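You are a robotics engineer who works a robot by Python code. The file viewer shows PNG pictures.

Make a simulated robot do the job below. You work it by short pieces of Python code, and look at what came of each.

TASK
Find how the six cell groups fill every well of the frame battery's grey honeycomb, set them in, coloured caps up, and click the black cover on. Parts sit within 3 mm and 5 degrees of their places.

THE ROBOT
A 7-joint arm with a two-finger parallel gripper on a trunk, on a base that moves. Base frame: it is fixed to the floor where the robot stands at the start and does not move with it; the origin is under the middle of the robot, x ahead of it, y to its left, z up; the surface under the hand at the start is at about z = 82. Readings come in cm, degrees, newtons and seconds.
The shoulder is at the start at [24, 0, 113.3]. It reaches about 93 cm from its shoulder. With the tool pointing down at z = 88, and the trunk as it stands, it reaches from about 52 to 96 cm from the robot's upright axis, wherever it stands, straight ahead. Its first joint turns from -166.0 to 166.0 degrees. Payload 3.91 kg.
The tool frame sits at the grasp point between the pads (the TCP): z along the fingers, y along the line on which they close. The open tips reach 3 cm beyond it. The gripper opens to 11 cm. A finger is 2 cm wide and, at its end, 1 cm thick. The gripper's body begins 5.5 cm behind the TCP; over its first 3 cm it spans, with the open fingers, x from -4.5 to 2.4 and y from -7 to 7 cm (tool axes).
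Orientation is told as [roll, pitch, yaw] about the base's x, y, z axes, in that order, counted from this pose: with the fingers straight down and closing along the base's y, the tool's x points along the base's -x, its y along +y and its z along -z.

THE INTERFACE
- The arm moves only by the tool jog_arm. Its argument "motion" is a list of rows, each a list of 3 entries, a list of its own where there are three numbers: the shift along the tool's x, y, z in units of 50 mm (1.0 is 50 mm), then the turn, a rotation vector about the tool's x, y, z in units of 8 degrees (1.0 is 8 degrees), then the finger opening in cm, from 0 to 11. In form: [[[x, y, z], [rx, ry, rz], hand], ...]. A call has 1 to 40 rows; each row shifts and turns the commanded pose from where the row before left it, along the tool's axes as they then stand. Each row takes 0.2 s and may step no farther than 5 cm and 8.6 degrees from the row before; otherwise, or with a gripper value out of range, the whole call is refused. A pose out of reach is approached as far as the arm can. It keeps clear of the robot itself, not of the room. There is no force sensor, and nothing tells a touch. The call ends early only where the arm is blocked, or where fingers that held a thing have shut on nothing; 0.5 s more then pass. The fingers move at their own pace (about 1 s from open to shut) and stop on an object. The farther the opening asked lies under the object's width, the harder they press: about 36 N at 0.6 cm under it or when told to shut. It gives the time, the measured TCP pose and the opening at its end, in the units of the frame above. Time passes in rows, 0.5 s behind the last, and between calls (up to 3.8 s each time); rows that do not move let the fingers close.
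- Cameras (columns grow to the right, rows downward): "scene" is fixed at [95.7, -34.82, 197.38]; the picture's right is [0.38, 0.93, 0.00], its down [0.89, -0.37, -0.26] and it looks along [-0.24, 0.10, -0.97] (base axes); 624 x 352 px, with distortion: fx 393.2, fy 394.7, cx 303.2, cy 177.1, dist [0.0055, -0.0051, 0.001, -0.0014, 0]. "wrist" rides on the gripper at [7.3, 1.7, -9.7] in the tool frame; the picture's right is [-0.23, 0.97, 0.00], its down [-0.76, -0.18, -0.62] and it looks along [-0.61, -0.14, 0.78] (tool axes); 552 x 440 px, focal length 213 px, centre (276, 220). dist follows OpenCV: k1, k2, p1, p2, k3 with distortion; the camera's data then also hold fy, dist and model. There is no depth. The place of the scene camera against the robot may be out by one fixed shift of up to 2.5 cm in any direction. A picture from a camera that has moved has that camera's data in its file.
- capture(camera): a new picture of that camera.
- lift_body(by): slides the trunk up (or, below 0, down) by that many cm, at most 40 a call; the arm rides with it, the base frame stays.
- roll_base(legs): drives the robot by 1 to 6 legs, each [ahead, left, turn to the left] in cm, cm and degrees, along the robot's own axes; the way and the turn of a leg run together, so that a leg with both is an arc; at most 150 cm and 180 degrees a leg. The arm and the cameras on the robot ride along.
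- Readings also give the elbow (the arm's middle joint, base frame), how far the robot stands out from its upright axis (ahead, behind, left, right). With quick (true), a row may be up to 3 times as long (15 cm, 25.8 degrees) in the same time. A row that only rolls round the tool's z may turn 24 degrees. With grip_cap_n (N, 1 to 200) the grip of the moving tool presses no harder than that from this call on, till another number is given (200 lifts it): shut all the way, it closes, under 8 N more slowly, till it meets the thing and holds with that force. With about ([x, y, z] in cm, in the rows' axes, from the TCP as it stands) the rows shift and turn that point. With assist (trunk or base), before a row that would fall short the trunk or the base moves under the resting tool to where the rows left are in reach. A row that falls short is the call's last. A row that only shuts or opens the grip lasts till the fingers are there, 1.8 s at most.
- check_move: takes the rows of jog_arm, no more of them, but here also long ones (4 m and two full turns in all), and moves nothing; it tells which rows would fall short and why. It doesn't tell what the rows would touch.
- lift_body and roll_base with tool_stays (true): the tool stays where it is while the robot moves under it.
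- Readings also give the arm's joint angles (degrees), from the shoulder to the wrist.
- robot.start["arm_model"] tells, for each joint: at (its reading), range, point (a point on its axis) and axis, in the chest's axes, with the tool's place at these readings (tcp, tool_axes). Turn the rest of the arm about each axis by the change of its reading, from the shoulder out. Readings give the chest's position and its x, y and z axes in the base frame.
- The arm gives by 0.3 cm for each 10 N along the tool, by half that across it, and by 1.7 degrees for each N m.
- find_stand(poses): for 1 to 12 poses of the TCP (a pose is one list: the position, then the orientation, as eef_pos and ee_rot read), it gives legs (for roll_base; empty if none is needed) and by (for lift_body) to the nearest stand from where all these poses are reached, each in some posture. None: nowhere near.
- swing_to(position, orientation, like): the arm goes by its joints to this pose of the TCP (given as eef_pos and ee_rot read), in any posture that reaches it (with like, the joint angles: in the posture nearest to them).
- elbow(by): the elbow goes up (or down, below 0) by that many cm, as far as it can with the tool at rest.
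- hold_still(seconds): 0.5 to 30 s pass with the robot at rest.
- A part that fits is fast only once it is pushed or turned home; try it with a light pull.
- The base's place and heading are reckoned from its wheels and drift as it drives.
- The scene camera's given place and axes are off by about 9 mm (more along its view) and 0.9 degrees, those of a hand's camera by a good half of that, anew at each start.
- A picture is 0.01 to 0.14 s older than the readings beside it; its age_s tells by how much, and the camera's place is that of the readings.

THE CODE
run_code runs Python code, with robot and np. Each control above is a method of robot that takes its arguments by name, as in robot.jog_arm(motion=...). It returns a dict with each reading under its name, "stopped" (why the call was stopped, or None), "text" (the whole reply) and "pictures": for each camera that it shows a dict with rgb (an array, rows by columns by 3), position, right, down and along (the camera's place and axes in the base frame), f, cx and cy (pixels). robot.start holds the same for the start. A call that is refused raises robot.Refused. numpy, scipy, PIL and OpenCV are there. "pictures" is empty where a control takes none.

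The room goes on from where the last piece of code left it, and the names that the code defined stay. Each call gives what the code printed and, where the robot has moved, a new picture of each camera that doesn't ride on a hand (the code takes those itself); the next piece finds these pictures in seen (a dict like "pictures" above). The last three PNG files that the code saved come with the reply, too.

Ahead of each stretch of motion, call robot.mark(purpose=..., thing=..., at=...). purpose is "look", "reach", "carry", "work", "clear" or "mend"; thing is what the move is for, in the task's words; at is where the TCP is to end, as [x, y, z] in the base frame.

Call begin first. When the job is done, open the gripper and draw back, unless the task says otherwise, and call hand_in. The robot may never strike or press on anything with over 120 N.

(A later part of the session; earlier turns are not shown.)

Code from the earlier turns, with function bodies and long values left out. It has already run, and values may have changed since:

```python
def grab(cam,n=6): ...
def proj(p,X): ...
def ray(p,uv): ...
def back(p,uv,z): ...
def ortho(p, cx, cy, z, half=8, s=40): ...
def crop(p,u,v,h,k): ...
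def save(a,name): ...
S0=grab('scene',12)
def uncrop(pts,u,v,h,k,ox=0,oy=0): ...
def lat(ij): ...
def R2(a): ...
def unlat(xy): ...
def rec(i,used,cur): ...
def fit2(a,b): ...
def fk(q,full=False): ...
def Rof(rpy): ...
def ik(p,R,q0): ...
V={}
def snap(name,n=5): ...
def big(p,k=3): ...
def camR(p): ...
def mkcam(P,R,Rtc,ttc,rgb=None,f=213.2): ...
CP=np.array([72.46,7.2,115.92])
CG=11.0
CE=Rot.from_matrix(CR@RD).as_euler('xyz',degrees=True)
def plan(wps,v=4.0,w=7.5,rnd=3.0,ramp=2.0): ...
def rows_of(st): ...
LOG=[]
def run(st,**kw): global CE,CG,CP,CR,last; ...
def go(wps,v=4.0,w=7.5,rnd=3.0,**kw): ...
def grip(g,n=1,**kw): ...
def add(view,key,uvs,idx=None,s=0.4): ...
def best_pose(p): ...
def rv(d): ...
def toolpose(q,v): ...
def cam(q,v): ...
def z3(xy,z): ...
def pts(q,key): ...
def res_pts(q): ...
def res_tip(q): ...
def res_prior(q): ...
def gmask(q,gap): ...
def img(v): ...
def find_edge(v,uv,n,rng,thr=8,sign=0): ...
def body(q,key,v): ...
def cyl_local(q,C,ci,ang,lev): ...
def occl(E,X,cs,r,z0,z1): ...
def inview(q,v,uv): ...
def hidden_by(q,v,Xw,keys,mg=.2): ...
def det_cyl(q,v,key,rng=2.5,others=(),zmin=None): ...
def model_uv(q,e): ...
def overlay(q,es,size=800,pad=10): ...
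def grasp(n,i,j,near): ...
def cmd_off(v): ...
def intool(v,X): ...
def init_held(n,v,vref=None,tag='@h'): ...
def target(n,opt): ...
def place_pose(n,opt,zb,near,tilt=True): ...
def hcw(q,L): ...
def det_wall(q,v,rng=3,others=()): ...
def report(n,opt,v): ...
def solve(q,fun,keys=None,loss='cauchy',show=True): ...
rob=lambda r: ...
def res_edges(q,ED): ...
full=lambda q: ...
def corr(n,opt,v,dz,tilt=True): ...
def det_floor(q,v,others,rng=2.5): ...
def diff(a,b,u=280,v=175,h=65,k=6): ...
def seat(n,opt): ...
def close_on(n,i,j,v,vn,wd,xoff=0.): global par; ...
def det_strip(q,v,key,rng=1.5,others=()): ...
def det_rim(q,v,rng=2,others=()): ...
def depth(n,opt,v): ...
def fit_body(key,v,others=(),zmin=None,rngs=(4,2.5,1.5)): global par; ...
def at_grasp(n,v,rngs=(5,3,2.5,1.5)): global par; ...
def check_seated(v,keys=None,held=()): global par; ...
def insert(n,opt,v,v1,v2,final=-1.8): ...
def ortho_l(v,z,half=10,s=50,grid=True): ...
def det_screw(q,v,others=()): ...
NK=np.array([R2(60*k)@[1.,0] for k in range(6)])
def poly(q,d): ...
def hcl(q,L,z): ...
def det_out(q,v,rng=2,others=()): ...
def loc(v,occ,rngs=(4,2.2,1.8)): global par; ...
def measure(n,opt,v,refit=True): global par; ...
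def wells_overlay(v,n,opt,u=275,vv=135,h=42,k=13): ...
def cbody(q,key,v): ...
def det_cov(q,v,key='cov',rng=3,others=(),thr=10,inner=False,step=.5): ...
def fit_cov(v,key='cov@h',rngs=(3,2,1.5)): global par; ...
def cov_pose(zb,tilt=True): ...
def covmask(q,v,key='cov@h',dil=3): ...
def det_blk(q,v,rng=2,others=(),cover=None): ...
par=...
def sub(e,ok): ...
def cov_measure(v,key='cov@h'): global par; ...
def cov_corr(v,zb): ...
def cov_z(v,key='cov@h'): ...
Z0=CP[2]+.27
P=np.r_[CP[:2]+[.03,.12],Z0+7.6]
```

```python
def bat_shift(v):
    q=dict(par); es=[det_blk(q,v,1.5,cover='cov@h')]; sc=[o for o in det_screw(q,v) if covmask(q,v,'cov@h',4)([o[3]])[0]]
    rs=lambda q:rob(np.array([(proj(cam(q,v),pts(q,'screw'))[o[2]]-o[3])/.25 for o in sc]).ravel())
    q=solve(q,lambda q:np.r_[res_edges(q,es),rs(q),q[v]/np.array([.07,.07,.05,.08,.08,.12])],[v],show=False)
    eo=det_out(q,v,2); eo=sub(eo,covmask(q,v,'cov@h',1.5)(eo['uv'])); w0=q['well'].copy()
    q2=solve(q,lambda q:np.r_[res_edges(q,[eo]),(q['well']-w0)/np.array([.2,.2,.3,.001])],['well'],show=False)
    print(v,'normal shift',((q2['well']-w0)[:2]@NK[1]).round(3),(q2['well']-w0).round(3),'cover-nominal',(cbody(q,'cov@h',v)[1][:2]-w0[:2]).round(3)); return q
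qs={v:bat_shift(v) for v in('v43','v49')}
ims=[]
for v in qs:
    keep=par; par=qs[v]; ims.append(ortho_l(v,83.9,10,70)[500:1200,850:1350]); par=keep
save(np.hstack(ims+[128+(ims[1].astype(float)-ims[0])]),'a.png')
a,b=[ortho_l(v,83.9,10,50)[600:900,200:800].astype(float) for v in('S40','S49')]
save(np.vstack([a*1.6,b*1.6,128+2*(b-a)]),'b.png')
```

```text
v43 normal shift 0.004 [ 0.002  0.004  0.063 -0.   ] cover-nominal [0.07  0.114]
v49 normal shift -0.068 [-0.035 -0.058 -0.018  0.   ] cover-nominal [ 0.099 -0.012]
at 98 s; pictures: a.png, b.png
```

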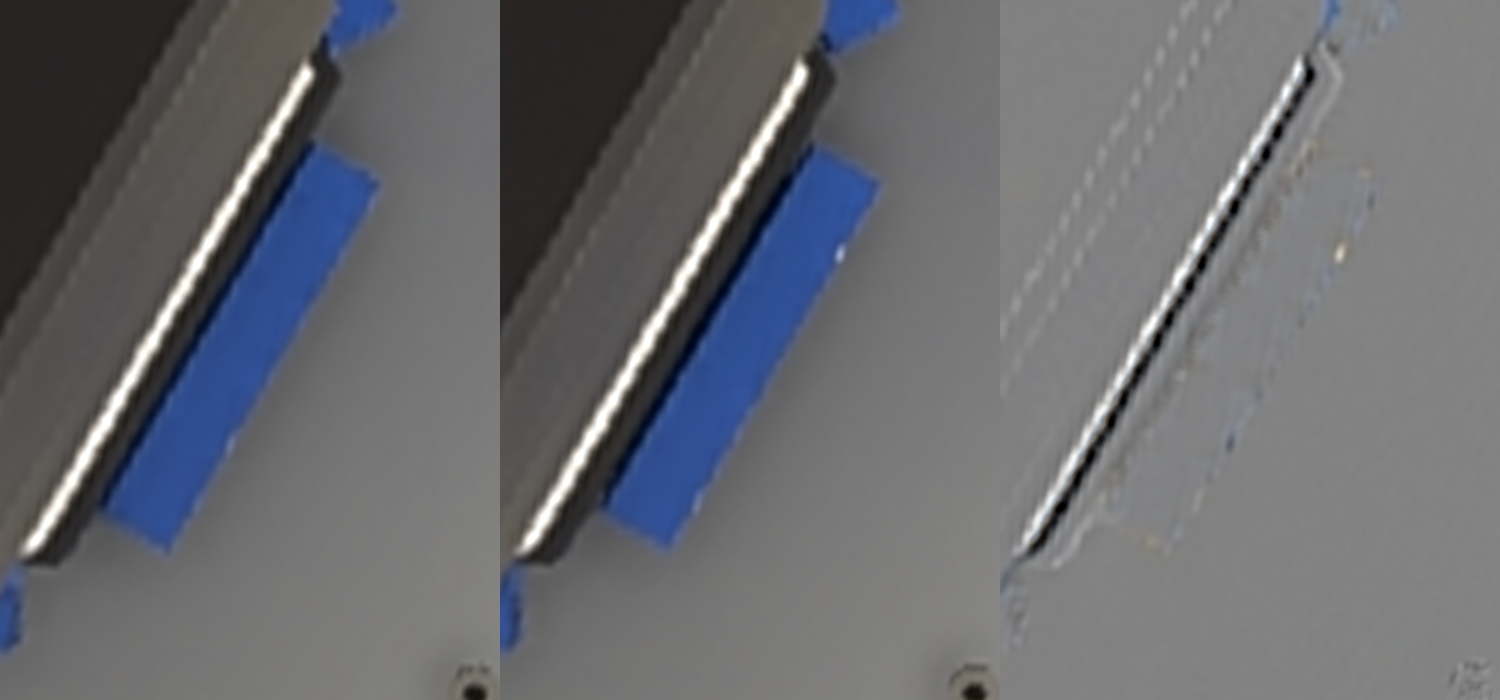

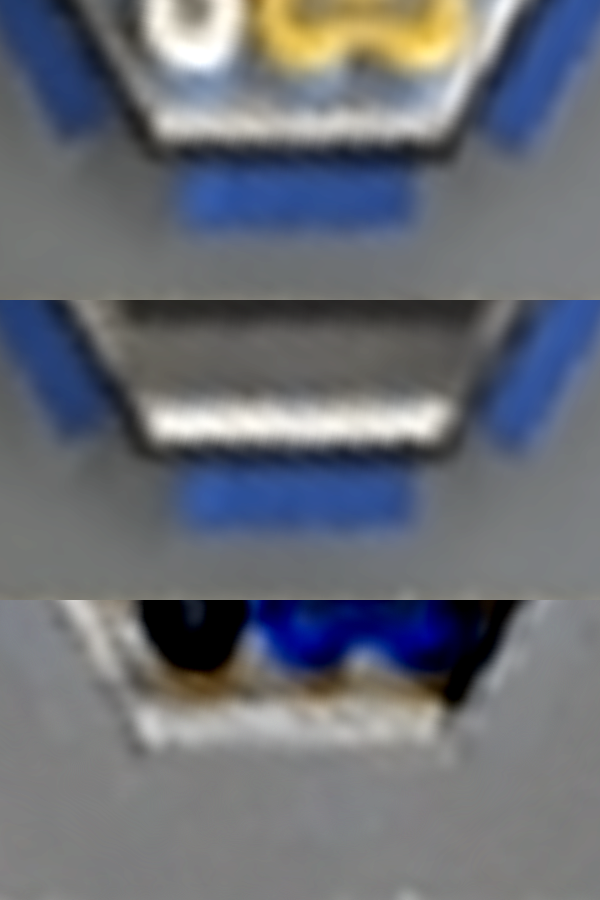

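```python
BS=np.array([-.01,-.07]); P=np.r_[CP[:2]+[-.08,-.06],Z0+2.35]
robot.mark(purpose='mend',thing='black cover',at=P.tolist())
go([(np.r_[P[:2],CP[2]-.5],CE,CG),(P,CE,CG)],v=1.5,rnd=.3)
snap('v50'); es=cov_measure('v50'); d=cbody(par,'cov@h','v50')[1][:2]-par['well'][:2]-BS; print(d)
assert np.linalg.norm(d)<.12
P1=np.r_[CP[:2]-d,CP[2]-.1]; P=np.r_[P1[:2],Z0-.3]
robot.mark(purpose='work',thing='black cover',at=np.r_[P1[:2],Z0].tolist())
go([(P1,CE,CG),(P,CE,CG)],v=.6,rnd=.05)
snap('v51'); es=cov_measure('v51')
if cov_z('v51')<.3:
    go([(np.r_[CP[:2],Z0-1.9],CE,CG)],v=.45)
    snap('v52'); es=cov_measure('v52')
    save(np.hstack([crop(V['v52'],285,85,55,7.28)[:800],diff('v51','v52',280,140,100,4)]),'a.png')
```

```text
stopped None t 99.3 pos [71.25, -32.88, 97.18] err [0.01 0.11 0.09] rot [0.1, -0.1, -90.9] cmd [ -0.1  -0.  -90.9] gap 1.32 
 q [-39.8, 92.2, 83.5, 130.9, -95.8, -93.4, -0.5] chest [28.69, -17.22, 113.36] elbow [68.41, 3.01, 115.09]
rms 0.65 99
  cov@h [ -0.302   0.519 -10.847  -0.002  -0.02   89.904] +- [0.01 0.01 0.01 0.1  0.06 0.06]
rms 0.45 53
  v50 [ 0.026 -0.046 -0.008 -0.018 -0.016 -0.124] +- [0.02 0.02 0.03 0.08 0.08 0.07]
n [39, 0] res [np.float64(-0.08)] [ 0.7 -0.3] [array([0.02, 0.  , 0.04]), array([-0.04, -0.16, -0.11])]
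cover - seat [-0.105 -0.005  2.362] yaw -0.03 tilt [-0.02  0.1 ]
[-0.09532979  0.06503009]
stopped None t 100.9 pos [71.27, -33.12, 94.75] err [-0.07 -0.07  0.31] rot [0.2, 0.0, -90.9] cmd [ -0.1  -0.  -90.9] gap 1.32 
 q [-39.6, 90.9, 87.1, 131.0, -92.5, -91.6, -0.5] chest [28.65, -17.21, 113.32] elbow [68.36, 3.06, 114.25]
rms 0.88 95
  cov@h [ -0.349   0.593 -10.85    0.651   0.341  89.844] +- [0.01 0.01 0.01 0.12 0.07 0.07]
rms 0.41 43
  v51 [ 0.024 -0.01   0.001 -0.005 -0.008 -0.089] +- [0.02 0.02 0.03 0.08 0.08 0.07]
n [29] res [np.float64(-0.07)] [ 0.6 -0.6] [array([ 0.01, -0.04,  0.3 ]), array([ 0.09, -0.21, -0.02])]
cover - seat [ 0.061 -0.048 -0.033] yaw -0.0 tilt [-0.74 -0.37]
stopped None t 102.3 pos [71.25, -33.11, 94.73] err [-0.09 -0.06  1.89] rot [0.5, -0.1, -91.0] cmd [ -0.1  -0.  -90.9] gap 1.32 
 q [-39.6, 90.5, 87.2, 130.8, -92.0, -91.7, -0.4] chest [28.49, -17.21, 113.41] elbow [68.71, 3.12, 113.96]
rms 0.8 93
  cov@h [ -0.373   0.556 -10.846   0.375   0.501  89.866] +- [0.01 0.01 0.01 0.13 0.08 0.07]
rms 0.4 43
  v52 [ 0.037  0.021  0.015  0.012 -0.006 -0.039] +- [0.02 0.02 0.03 0.08 0.08 0.07]
n [29] res [np.float64(-0.05)] [ 0.1 -0.7] [array([-0.02, -0.03,  1.89]), array([-0.09, -0.5 , -0.09])]
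cover - seat [ 0.053 -0.043 -0.031] yaw -0.05 tilt [-0.75 -0.36]
at 102 s; pictures: scene, a.png
```

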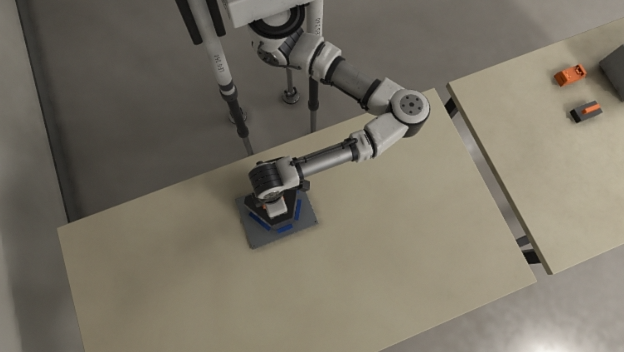

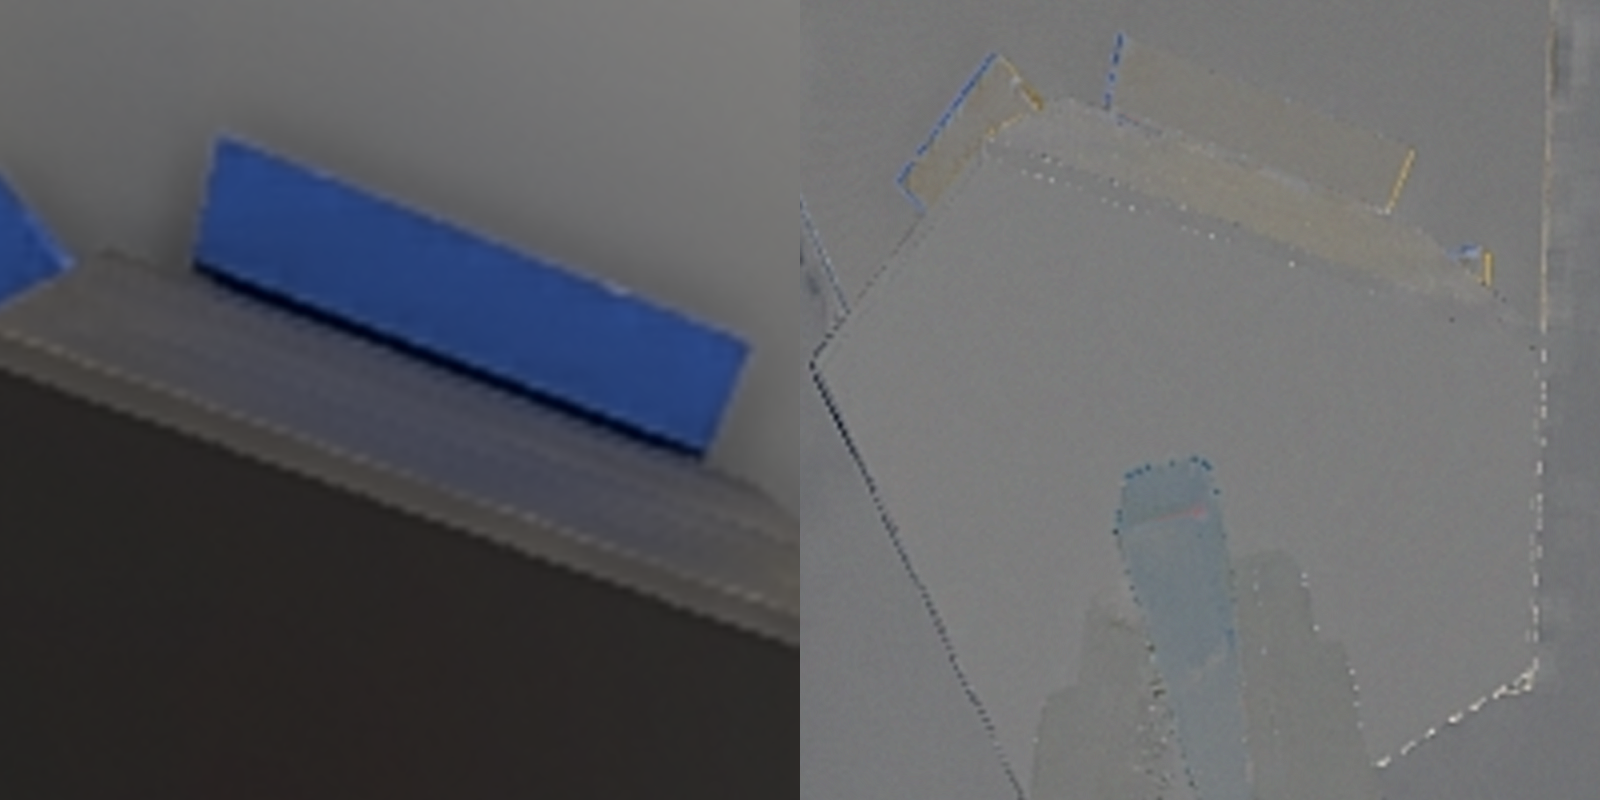

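```python
P=np.r_[CP[:2],Z0+.24]
robot.mark(purpose='work',thing='black cover',at=P.tolist())
run(np.array([np.r_[CP[:2],Z0+z,CE,CG] for z in (-1.6,-1.15,-.7,-.35,-.1,.05,.16,.24)]))
snap('v53'); es=cov_measure('v53')
save(np.hstack([crop(V['v53'],285,85,55,7.28)[:800],diff('v51','v53',280,140,100,4)]),'a.png')
```

```text
stopped None t 104.1 pos [71.28, -33.12, 94.74] err [-0.06 -0.07 -0.24] rot [0.0, -0.1, -90.9] cmd [ -0.1  -0.  -90.9] gap 1.32 
 q [-39.7, 90.7, 87.2, 131.1, -92.2, -91.5, -0.6] chest [28.72, -17.37, 113.52] elbow [68.55, 2.97, 114.19]
rms 0.9 96
  cov@h [ -0.358   0.599 -10.84    0.744   0.394  89.792] +- [0.01 0.01 0.01 0.12 0.07 0.07]
rms 0.46 43
  v53 [ 0.073  0.005  0.014  0.005 -0.02  -0.095] +- [0.02 0.02 0.03 0.08 0.08 0.07]
n [29] res [np.float64(-0.03)] [ 0.5 -0.8] [array([ 0.01, -0.04, -0.25]), array([-0.03, -0.2 , -0.06])]
cover - seat [ 0.071 -0.062 -0.033] yaw -0.09 tilt [-0.82 -0.31]
at 104 s; pictures: scene, a.png
```

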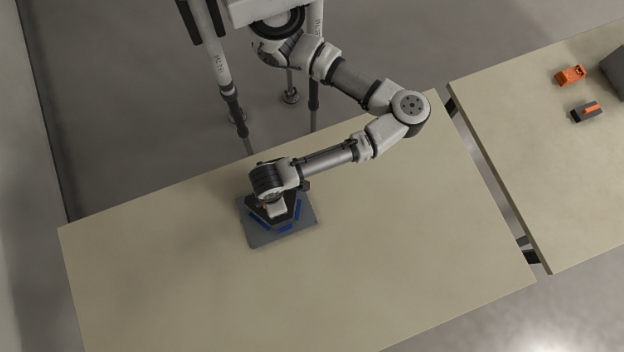

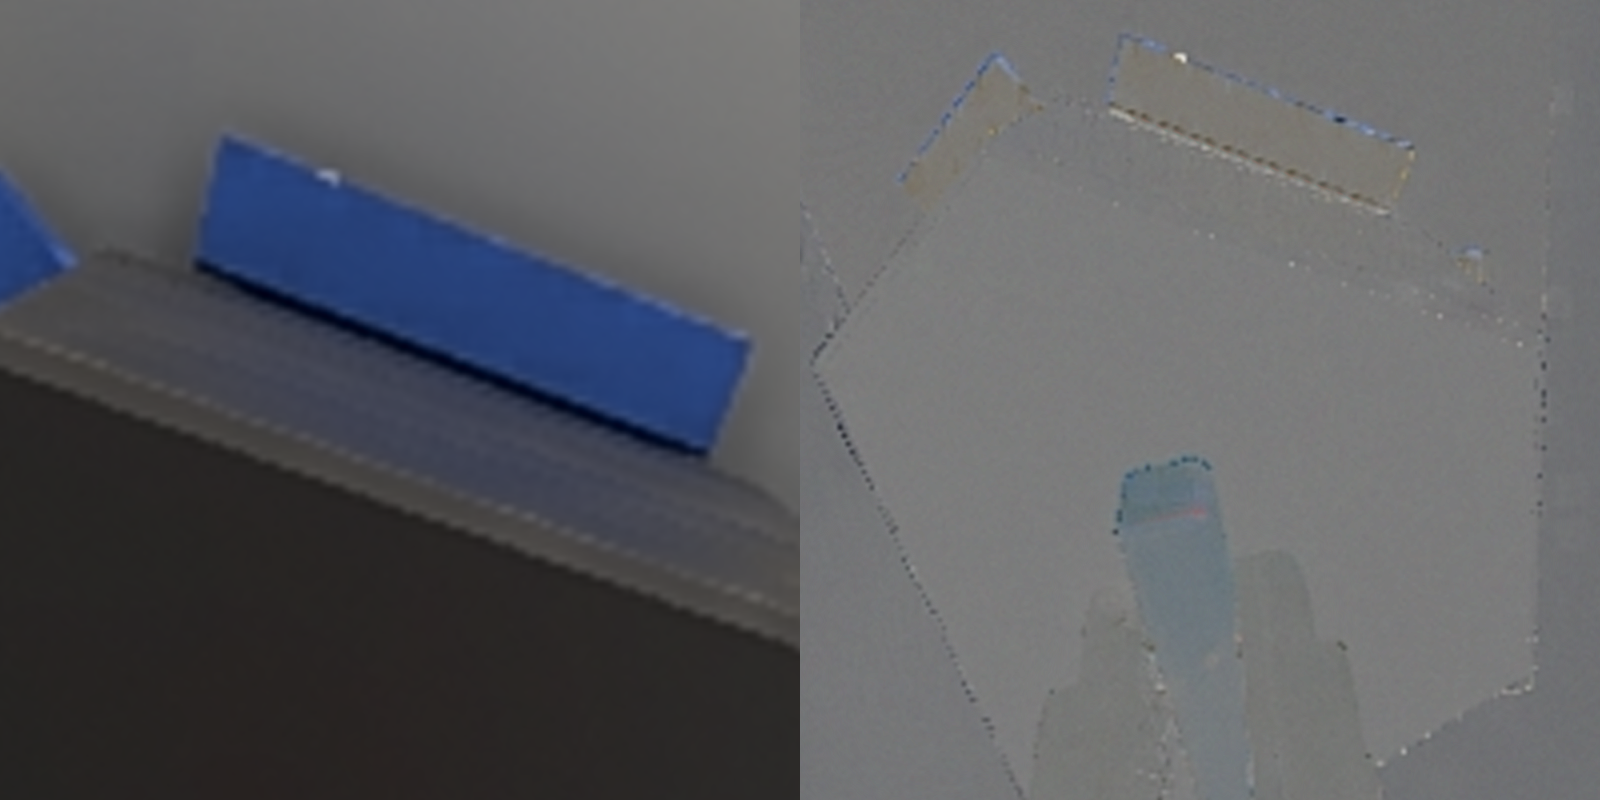

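```python
last=robot.hold_still(seconds=1.0); print(last['text'], last['eef_pos']-CP)
snap('v54'); es=cov_measure('v54')
print([ (round(float(r['eef_pos'][2]-cp[2]),2), r['chest axes'][0][2]) for cp,ce,r in LOG])
```

```text
time_s: 105.1
eef_pos: [71.28, -33.12, 94.74]
ee_rot: [0.0, -0.1, -91.0]
finger_gap: 1.32
joint angles: [-39.7, 90.7, 87.2, 131.1, -92.2, -91.5, -0.5]
elbow: [68.76, 3.03, 114.1]
trunk travel left (down, up): [-64.8, 3.5]
robot x, y, heading: [14.59, -17.33, -0.2]
stands out: [62.3, 34.0, 34.0, 34.0]
chest position: [28.72, -17.37, 113.54]
chest axes: [[1.0, -0.0003, -0.0005], [0.0003, 1.0, 0.0001], [0.0005, -0.0001, 1.0]] [-0.05634112 -0.0668495  -0.23975124]
rms 0.82 95
  cov@h [ -0.363   0.608 -10.838   0.758   0.387  89.918] +- [0.01 0.01 0.01 0.12 0.07 0.07]
rms 0.45 43
  v54 [ 0.076  0.004  0.006  0.004 -0.018 -0.066] +- [0.02 0.02 0.03 0.08 0.08 0.07]
n [29] res [np.float64(-0.01)] [ 0.3 -0.7] [array([ 0.01, -0.05, -0.26]), array([-0.03, -0.19, -0.09])]
cover - seat [ 0.08  -0.057 -0.039] yaw -0.0 tilt [-0.82 -0.3 ]
[(-0.02, 0.0), (-0.15, 0.0), (-0.15, 0.0), (-0.1, 0.0), (-0.08, -0.0001), (-0.1, -0.0001), (0.08, -0.0001), (-0.07, 0.0001), (0.01, -0.0002), (-0.13, 0.0), (-0.12, -0.0002), (-0.13, -0.0001), (0.02, -0.0002), (-0.04, -0.0001), (-0.04, 0.0), (0.1, 0.0), (0.1, 0.0), (-0.17, -0.0001), (-0.17, -0.0001), (-0.01, -0.0002), (-0.01, -0.0001), (-0.01, 0.0), (0.03, 0.0001), (0.07, 0.0), (-0.07, 0.0), (-0.06, -0.0001), (-0.13, -0.0002), (-0.04, 0.0), (-0.09, 0.0), (-0.08, 0.0001), (-0.07, 0.0), (0.11, -0.0001), (-0.25, -0.0001), (-0.1, -0.0002), (0.15, -0.0001), (-0.08, 0.0), (0.13, 0.0001), (0.2, 0.0), (0.0, -0.0003), (0.02, -0.0001), (-0.03, -0.0002), (0.03, 0.0001), (-0.03, 0.0), (-0.04, 0.0), (-0.09, 0.0), (-0.07, 0.0001), (-0.07, 0.0),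 (-0.1, -0.0002), (0.15, -0.0001), (0.18, 0.0002), (1.17, 0.0016), (0.07, -0.0003), (-0.01, 0.0), (0.09, -0.0001), (0.31, 0.0003), (1.89, 0.0027), (-0.24, -0.0004)]
at 105 s; pictures: scene
```

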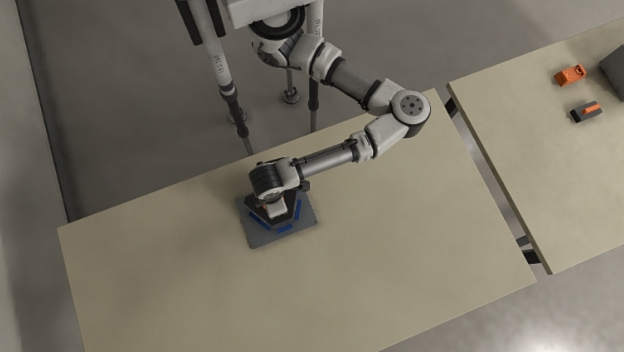

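```python
robot.mark(purpose='work',thing='black cover',at=np.r_[CP[:2],Z0+.39].tolist())
run(np.array([np.r_[CP[:2],Z0+z,CE,CG] for z in (.32,.39)]))
print(last['chest axes'])
snap('v55'); es=cov_measure('v55')
save(np.hstack([crop(V['v55'],285,85,55,7.28)[:800],diff('v54','v55',280,140,100,4)]),'a.png')
```

```text
stopped None t 106.5 pos [71.32, -33.17, 95.18] err [-0.02 -0.12  0.05] rot [0.0, -0.1, -90.9] cmd [ -0.1  -0.  -90.9] gap 1.32 
 q [-39.7, 90.9, 86.7, 131.0, -92.8, -91.8, -0.5] chest [28.69, -17.36, 113.55] elbow [68.66, 3.02, 114.31]
[[1.0, -0.0003, -0.0001], [0.0003, 1.0, 0.0], [0.0001, 0.0, 1.0]]
rms 0.87 92
  cov@h [ -0.377   0.623 -10.84    0.857   0.483  89.932] +- [0.01 0.01 0.01 0.14 0.08 0.07]
rms 0.4 43
  v55 [ 0.053  0.003 -0.001 -0.005 -0.02  -0.098] +- [0.02 0.02 0.03 0.08 0.08 0.07]
n [29] res [np.float64(-0.07)] [ 0.8 -0.5] [array([ 0.03, -0.03,  0.02]), array([-0.02, -0.15, -0.07])]
cover - seat [ 0.104 -0.028  0.387] yaw 0.04 tilt [-0.88 -0.41]
at 107 s; pictures: scene, a.png
```

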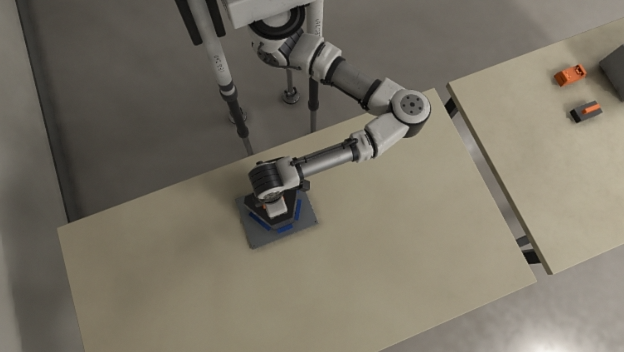

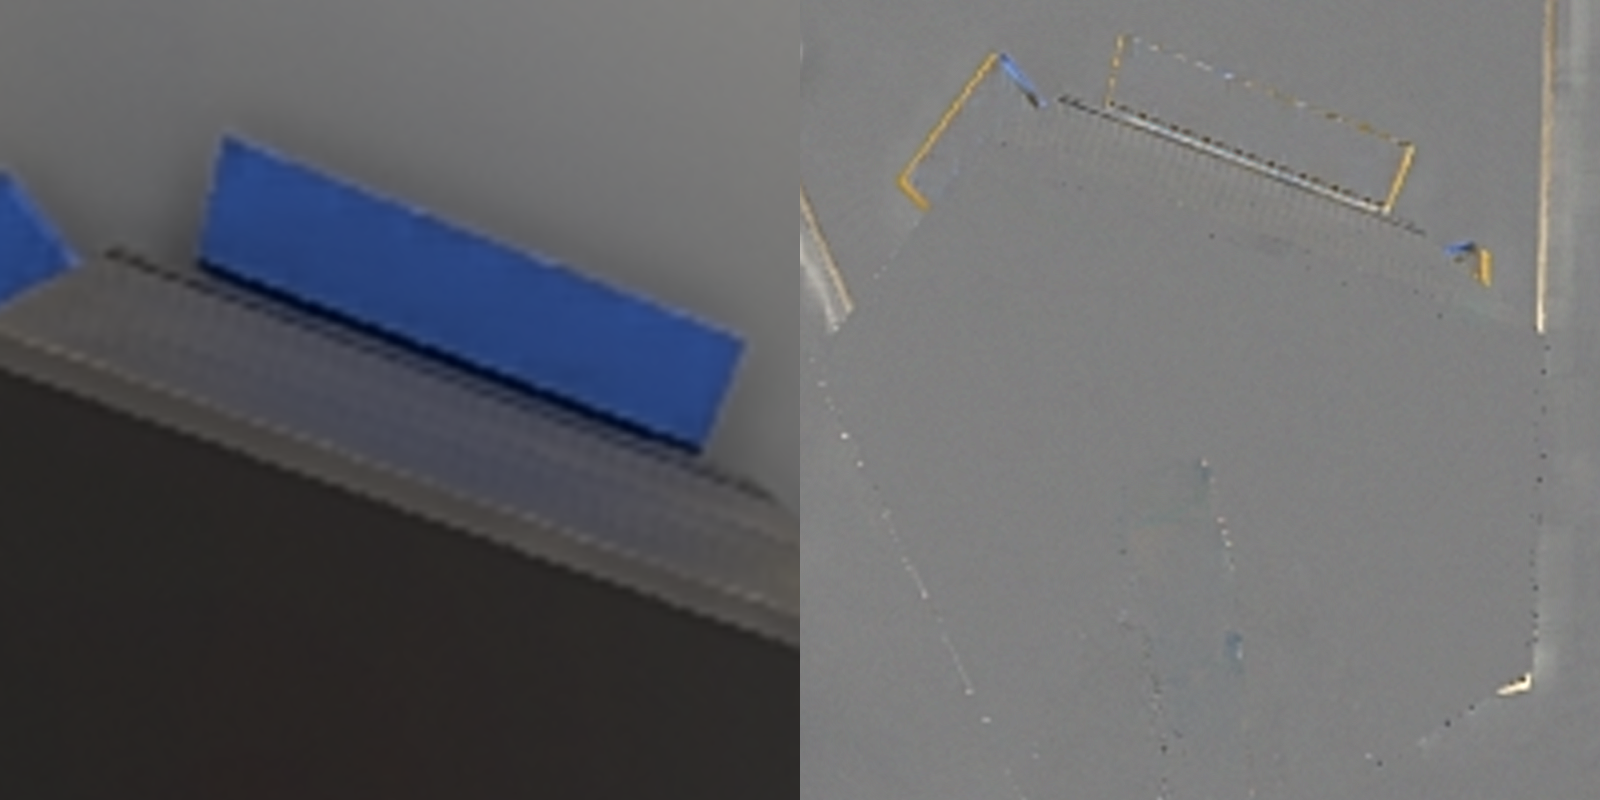

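```python
top=np.r_[CP[:2],Z0+7.6]; P=np.r_[CP[:2],Z0+2.35]
robot.mark(purpose='mend',thing='black cover',at=top.tolist())
go([(top,CE,CG)],v=2.0)
snap('v56'); es=cov_measure('v56'); q_=bat_shift('v56')
robot.mark(purpose='mend',thing='black cover',at=P.tolist())
go([(P,CE,CG)],v=1.8)
snap('v57'); es=cov_measure('v57')
ims=[]
for v,q in (('v49',qs['v49']),('v56',q_)):
    keep=par; par=q; ims.append(ortho_l(v,83.9,10,70)[500:1200,850:1350]); par=keep
save(np.hstack(ims+[128+(ims[1].astype(float)-ims[0])]),'a.png')
```

```text
stopped None t 108.3 pos [71.26, -32.97, 102.32] err [-0.08  0.08 -0.02] rot [-0.1, -0.1, -91.0] cmd [ -0.1  -0.  -90.9] gap 1.32 
 q [-39.5, 96.1, 76.6, 129.0, -103.2, -96.4, -0.1] chest [28.78, -17.23, 113.21] elbow [68.64, 2.56, 117.64]
rms 0.58 94
  cov@h [ -0.323   0.514 -10.843  -0.135   0.125  89.888] +- [0.01 0.01 0.01 0.11 0.06 0.06]
rms 0.74 70
  v56 [ 0.048 -0.026 -0.076 -0.051 -0.002 -0.035] +- [0.03 0.03 0.04 0.07 0.07 0.07]
n [38, 16] res [np.float64(0.38), np.float64(-1.14)] [ 0.5 -0.2 -0.1  0.1] [array([-0.02,  0.08, -0.14]), array([-0.02, -0.09, -0.04])]
cover - seat [-0.063  0.03   7.43 ] yaw 0.02 tilt [ 0.18 -0.06]
v56 normal shift -0.061 [-0.032 -0.052 -0.06   0.   ] cover-nominal [-0.075  0.017]
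stopped None t 110.2 pos [71.27, -33.14, 97.14] err [-0.07 -0.09  0.05] rot [0.0, -0.1, -90.9] cmd [ -0.1  -0.  -90.9] gap 1.32 
 q [-39.7, 92.8, 83.7, 130.8, -96.2, -92.8, -0.5] chest [28.78, -17.23, 113.2] elbow [68.74, 2.93, 115.46]
rms 0.61 96
  cov@h [ -0.32    0.537 -10.843   0.101   0.083  89.875] +- [0.01 0.01 0.01 0.1  0.06 0.06]
rms 0.44 53
  v57 [ 0.005 -0.021  0.007 -0.004 -0.012 -0.141] +- [0.02 0.02 0.03 0.08 0.08 0.08]
n [39, 0] res [np.float64(-0.04)] [ 0.6 -0.9] [array([-0.11, -0.  ,  0.02]), array([-0.04, -0.18, -0.1 ])]
cover - seat [-0.117 -0.059  2.347] yaw -0.05 tilt [-0.15  0.  ]
at 110 s; pictures: scene, a.png
```

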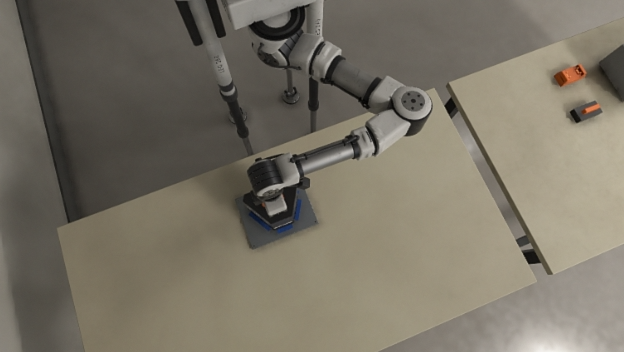

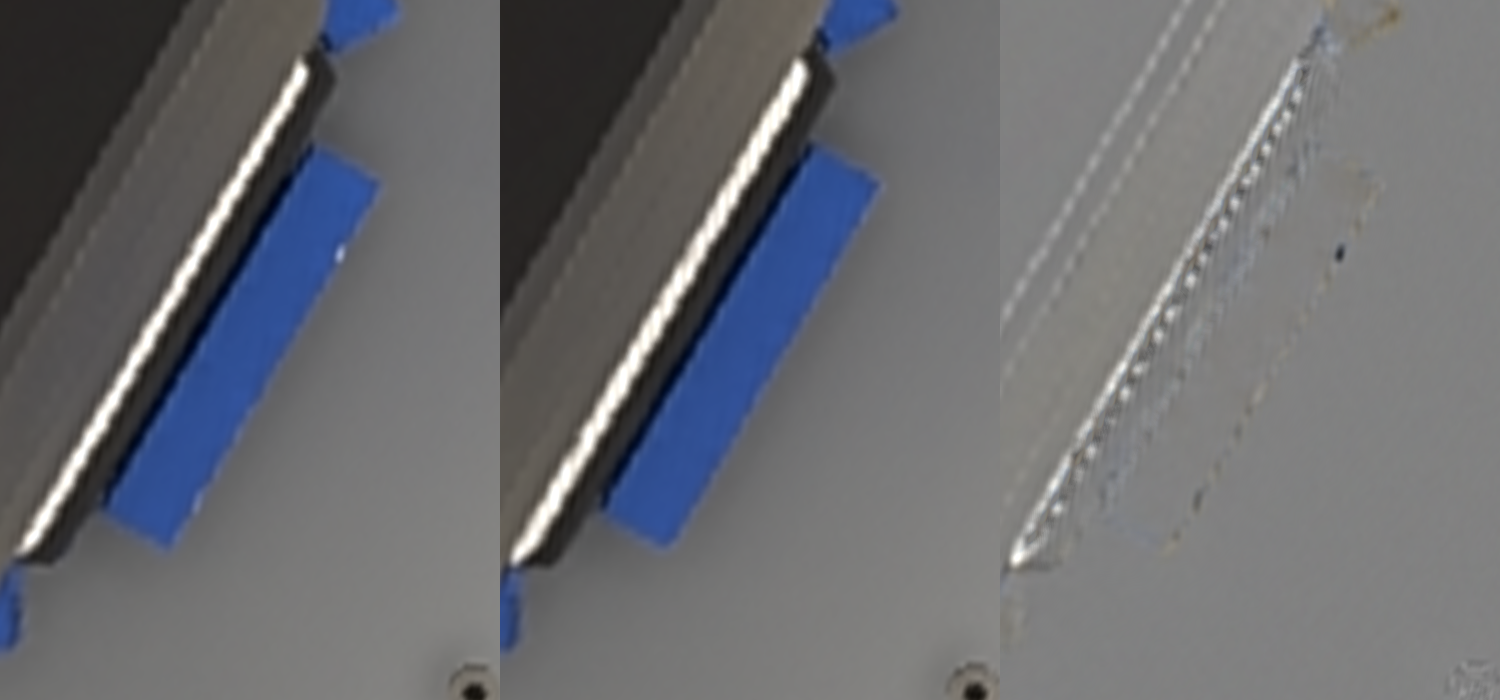

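```python
xy=CP[:2]+[.07,-.005]
robot.mark(purpose='work',thing='black cover',at=np.r_[xy,Z0].tolist())
run(np.array([np.r_[xy,Z0+z,CE,CG] for z in (2.25,2.05,1.7,1.2,.7,.25,-.2,-.65,-1.1,-1.5,-1.75,-1.85)])); print(last['chest axes'])
snap('v58'); es=cov_measure('v58')
assert cov_z('v58')<.1 and not last['stopped']
run(np.array([np.r_[xy,Z0+z,CE,CG] for z in (-1.6,-1.15,-.7,-.35,-.1,.03,.12,.19)])); print(last['chest axes'])
snap('v59'); es=cov_measure('v59')
save(np.hstack([crop(V['v59'],285,85,55,7.28)[:800],diff('v54','v59',280,140,100,4)]),'a.png')
```

```text
stopped None t 112.8 pos [71.43, -33.16, 94.7] err [ 0.02 -0.1   1.81] rot [0.1, -0.1, -91.0] cmd [ -0.1  -0.  -90.9] gap 1.32 
 q [-39.5, 90.6, 87.2, 130.6, -92.2, -91.6, -0.2] chest [28.45, -17.25, 113.34] elbow [68.57, 2.84, 113.84]
[[1.0, -0.0002, 0.0029], [0.0002, 1.0, -0.0009], [-0.0029, 0.0009, 1.0]]
rms 0.8 94
  cov@h [ -0.365   0.565 -10.842   0.422   0.426  89.827] +- [0.01 0.01 0.01 0.12 0.07 0.07]
rms 0.39 43
  v58 [-0.043  0.011  0.016  0.007  0.013 -0.051] +- [0.02 0.02 0.03 0.08 0.08 0.07]
n [29] res [np.float64(-0.07)] [ 0.4 -0.7] [array([-0.03, -0.03,  1.82]), array([-0.03, -0.27, -0.09])]
cover - seat [ 0.078 -0.049 -0.048] yaw -0.09 tilt [-0.57 -0.35]
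stopped None t 114.7 pos [71.31, -33.09, 94.67] err [-0.1  -0.03 -0.26] rot [-0.1, -0.1, -91.0] cmd [ -0.1  -0.  -90.9] gap 1.32 
 q [-39.9, 90.6, 87.5, 131.1, -92.0, -91.3, -0.3] chest [28.81, -17.28, 113.7] elbow [68.75, 2.97, 114.2]
[[1.0, -0.0003, -0.0006], [0.0003, 1.0, 0.0003], [0.0006, -0.0003, 1.0]]
rms 0.78 92
  cov@h [ -0.334   0.557 -10.832   0.326   0.21   89.792] +- [0.01 0.01 0.01 0.11 0.07 0.06]
rms 0.49 43
  v59 [ 0.094  0.01   0.022  0.004 -0.028 -0.089] +- [0.02 0.02 0.03 0.08 0.08 0.07]
n [29] res [np.float64(-0.16)] [ 0.6 -0.1] [array([ 0.04,  0.02, -0.22]), array([-0.05, -0.03, -0.14])]
cover - seat [ 0.092 -0.024 -0.044] yaw -0.17 tilt [-0.23 -0.12]
at 115 s; pictures: scene, a.png
```

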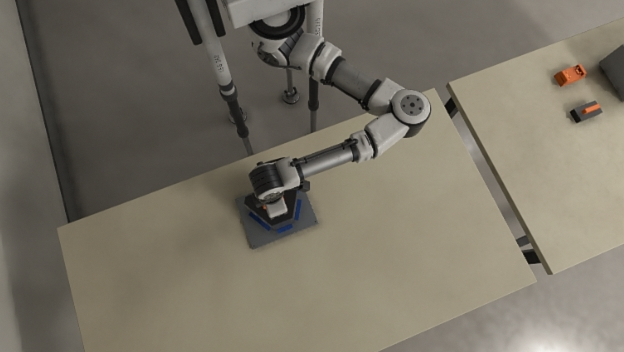

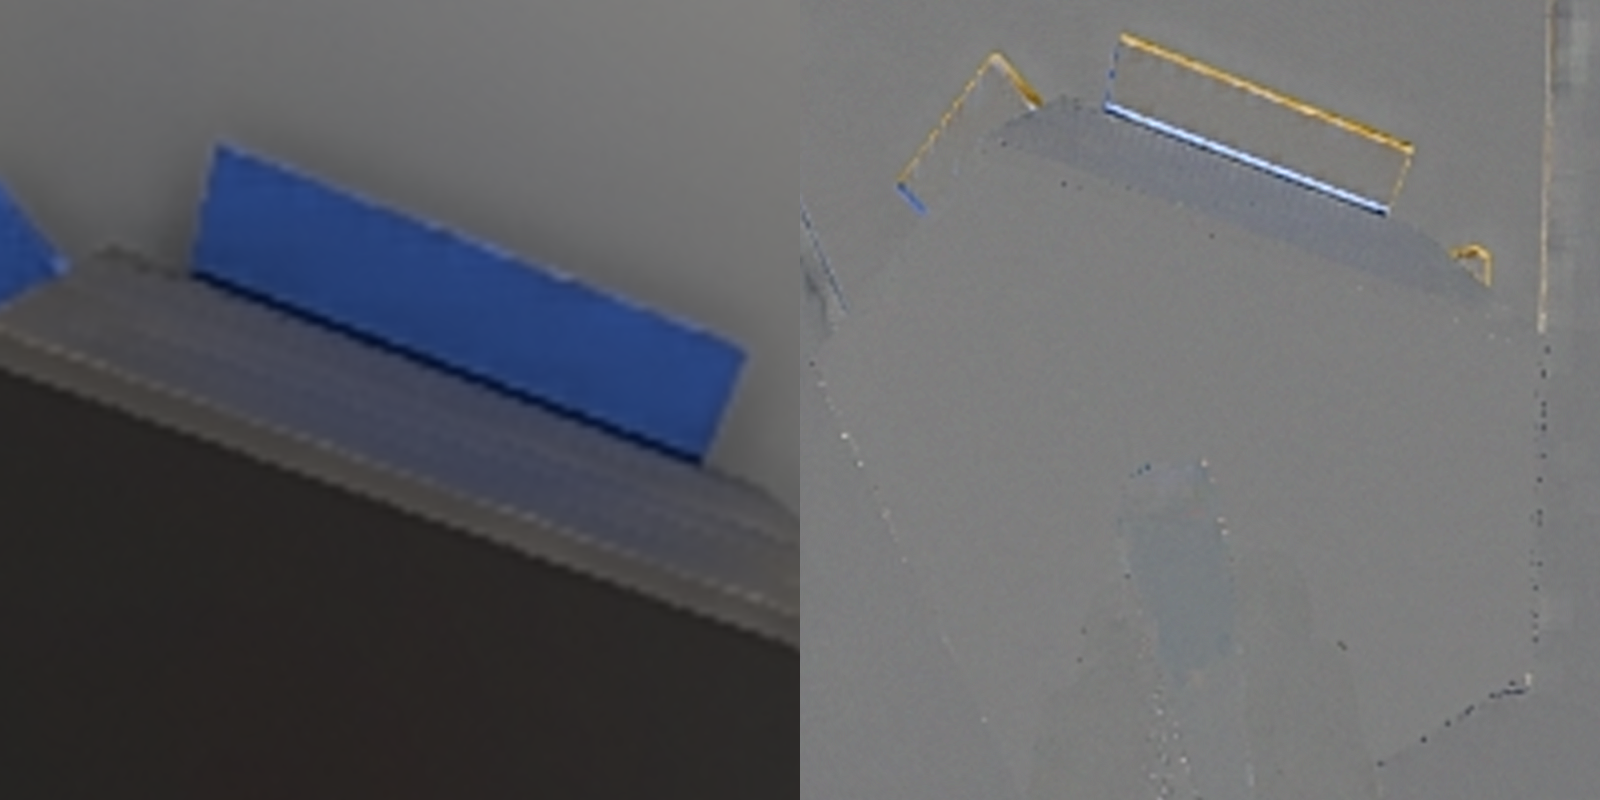

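```python
snap('v60'); es=cov_measure('v60'); assert cov_z('v60')<.06
robot.mark(purpose='clear',thing='black cover',at=[CP[0],CP[1]+16,104])
run(np.array([np.r_[CP[:2],Z0-.1,CE,CG],np.r_[CP[:2],Z0-.1,CE,4.5]])); print(last['chest axes'])
assert last['finger_gap']>3.5
go([(np.r_[CP[:2],101],CE,7),(np.array([CP[0],CP[1]+16,104]),CE,10)],v=3,rnd=3)
snap('v61'); w=par['well']; par['cov@s']=np.r_[w[:2]+[.03,-.05],w[3]-1.8,0,0,w[2]]
es=cov_measure('v61','cov@s'); V['S61']=grab('scene',8)
U=np.vstack([e['uv'] for e in es]); c_=(U.max(0)+U.min(0))/2
save(np.hstack([255*(crop(V['v61'],c_[0],c_[1],50,8)/255.)**.65,255*(crop(V['S61'],275,208,40,10)/255.)**.7]),'a.png')
save(np.abs(V['S61']['rgb']-S0['rgb']).repeat(2,0).repeat(2,1)*3,'b.png')
```

```text
rms 0.77 94
  cov@h [ -0.334   0.559 -10.831   0.351   0.208  89.796] +- [0.01 0.01 0.01 0.11 0.07 0.07]
rms 0.5 43
  v60 [ 0.093  0.01   0.024  0.004 -0.028 -0.09 ] +- [0.02 0.02 0.03 0.08 0.08 0.07]
n [29] res [np.float64(-0.16)] [ 0.6 -0.1] [array([ 0.04,  0.02, -0.22]), array([-0.05, -0.03, -0.14])]
cover - seat [ 0.093 -0.025 -0.041] yaw -0.17 tilt [-0.25 -0.11]
stopped None t 115.6 pos [71.33, -33.09, 94.71] err [-0.08 -0.03  0.07] rot [0.0, -0.1, -91.0] cmd [ -0.1  -0.  -90.9] gap 4.53 
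 q [-39.8, 90.6, 87.5, 131.0, -92.0, -91.4, -0.2] chest [28.76, -17.25, 113.73] elbow [68.63, 3.07, 114.44]
[[1.0, -0.0003, 0.0], [0.0003, 1.0, 0.0], [0.0, 0.0, 1.0]]
stopped None t 118.1 pos [71.45, -17.13, 104.14] err [ 0.04 -0.07  0.14] rot [-0.1, -0.4, -91.0] cmd [ -0.1  -0.  -90.9] gap 9.84 
 q [-68.0, 95.2, 71.3, 134.0, -107.1, -99.2, 22.7] chest [28.76, -17.24, 113.24] elbow [55.26, 14.53, 117.68]
rms 0.73 51
  v61 [ 0.015 -0.035 -0.021 -0.012 -0.029 -0.133] +- [0.03 0.04 0.04 0.07 0.07 0.1 ]
rms 0.86 102
  cov@s [ 71.929 -32.382  83.758   4.677  -0.428  -2.377] +- [0.02 0.02 0.03 0.18 0.22 0.16]
n [35, 0] res [np.float64(0.07)] [ 0.9 -1.9  0.1 -1.8] [array([ 0.  , -0.11,  0.15]), array([-0.34, -0.07, -0.19])]
cover - seat [ 0.034  0.32  -0.163] yaw -1.32 tilt [-0.43 -4.67]
at 118 s; pictures: scene, a.png, b.png
```

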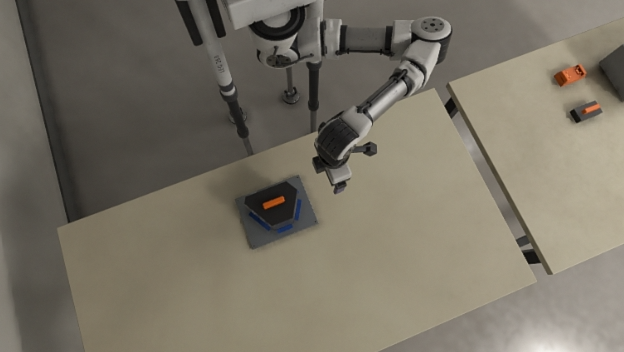

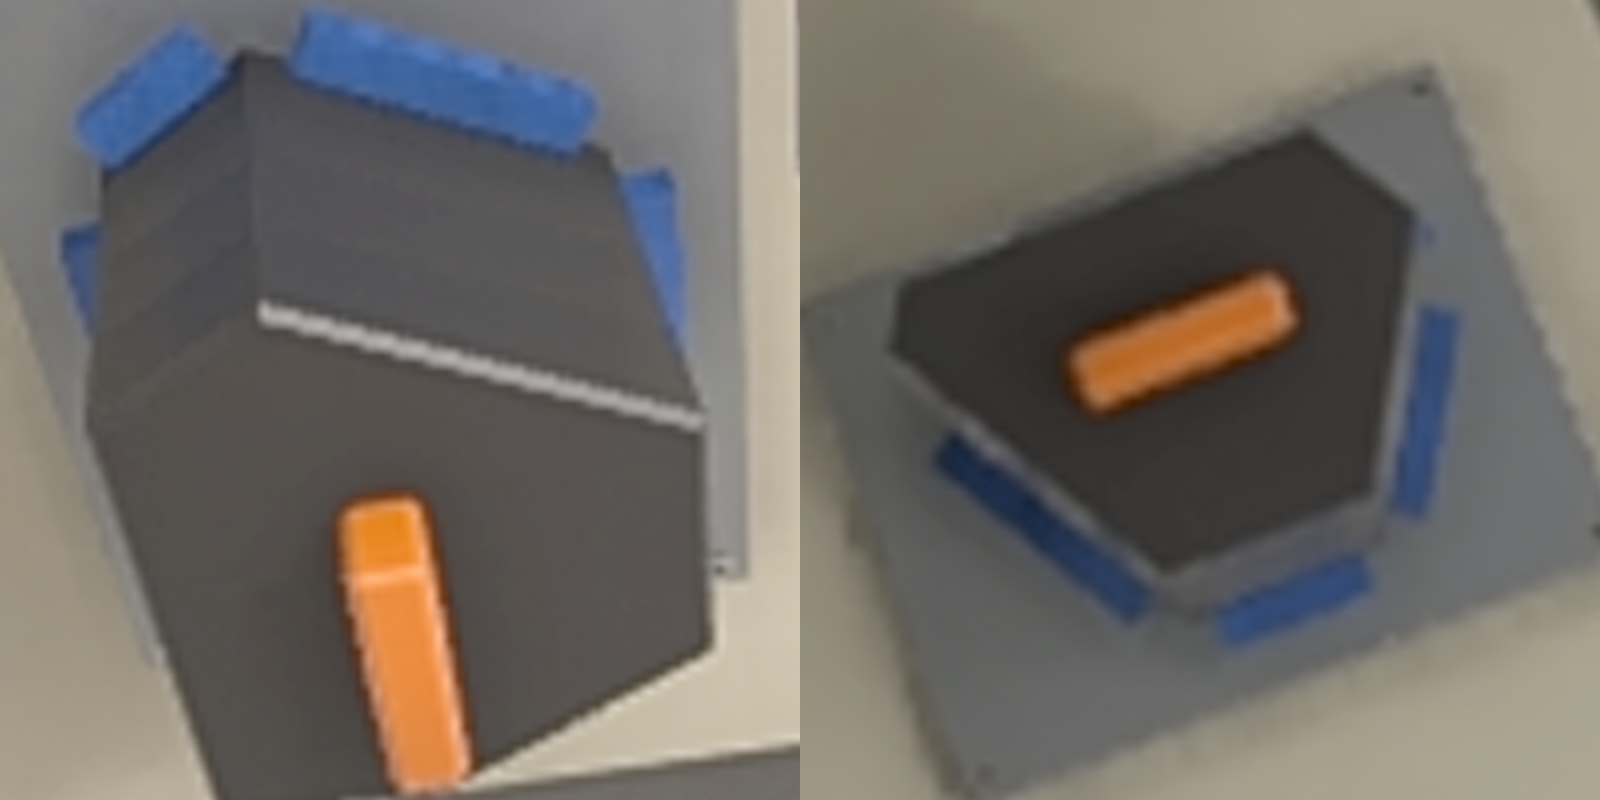

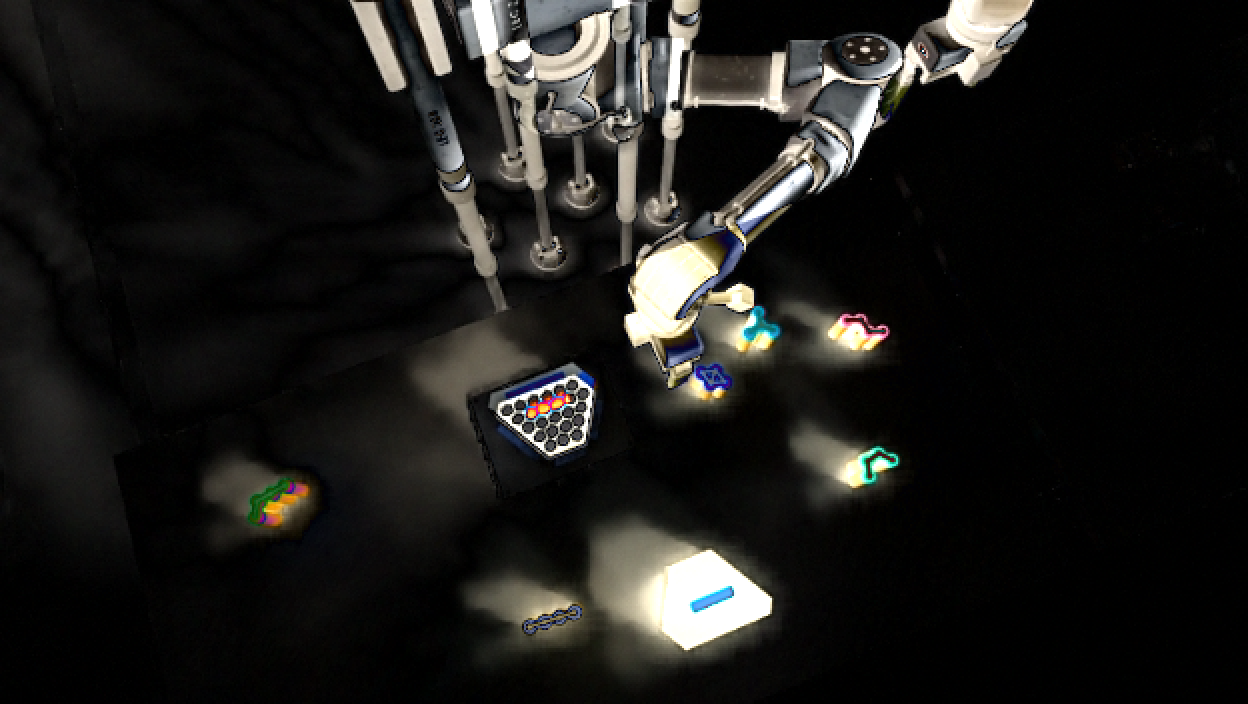

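```python
a0=np.r_[w[:2],w[3]-1.78,0,0,w[2]]; par['cov@s']=a0.copy()
for rng in (2,1.3):
    es=[det_cov(par,v,'cov@s',rng) for v in('v61','S61')]; es=[sub(e,e['L'][:,2]>0) for e in es]
    par=solve(par,lambda q:res_edges(q,es),['cov@s'])
print((par['cov@s']-a0).round(2))
save(np.hstack([overlay(par,e,700) for e in es]),'a.png')
```

```text
rms 1.2 125
  cov@s [ 71.944 -32.961  83.885  -1.718  -0.335  -0.937] +- [0.02 0.04 0.02 0.43 0.2  0.14]
rms 0.93 113
  cov@s [ 71.962 -33.006  83.871  -2.053  -0.511  -0.699] +- [0.02 0.04 0.02 0.47 0.21 0.15]
[ 0.07 -0.3  -0.05 -2.05 -0.51  0.38]
at 118 s; pictures: a.png
```

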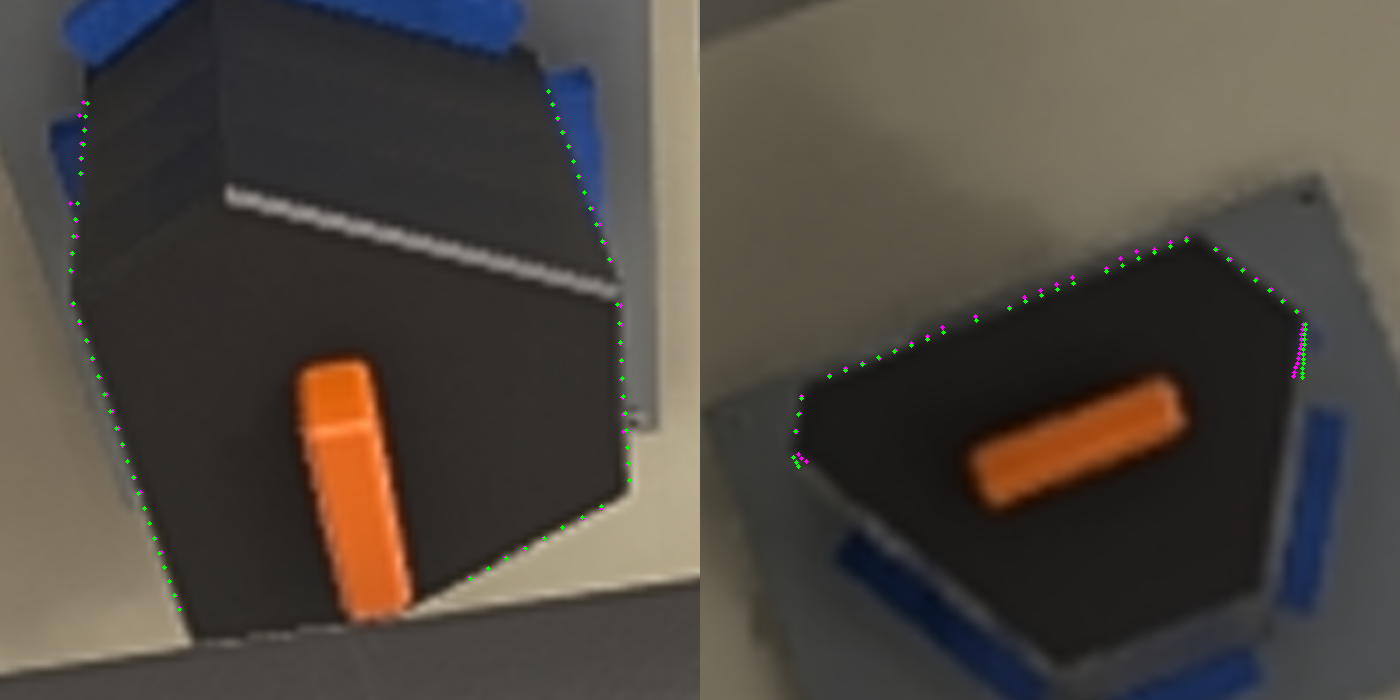

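Request:
hand_in()

```text
Handed in.
```

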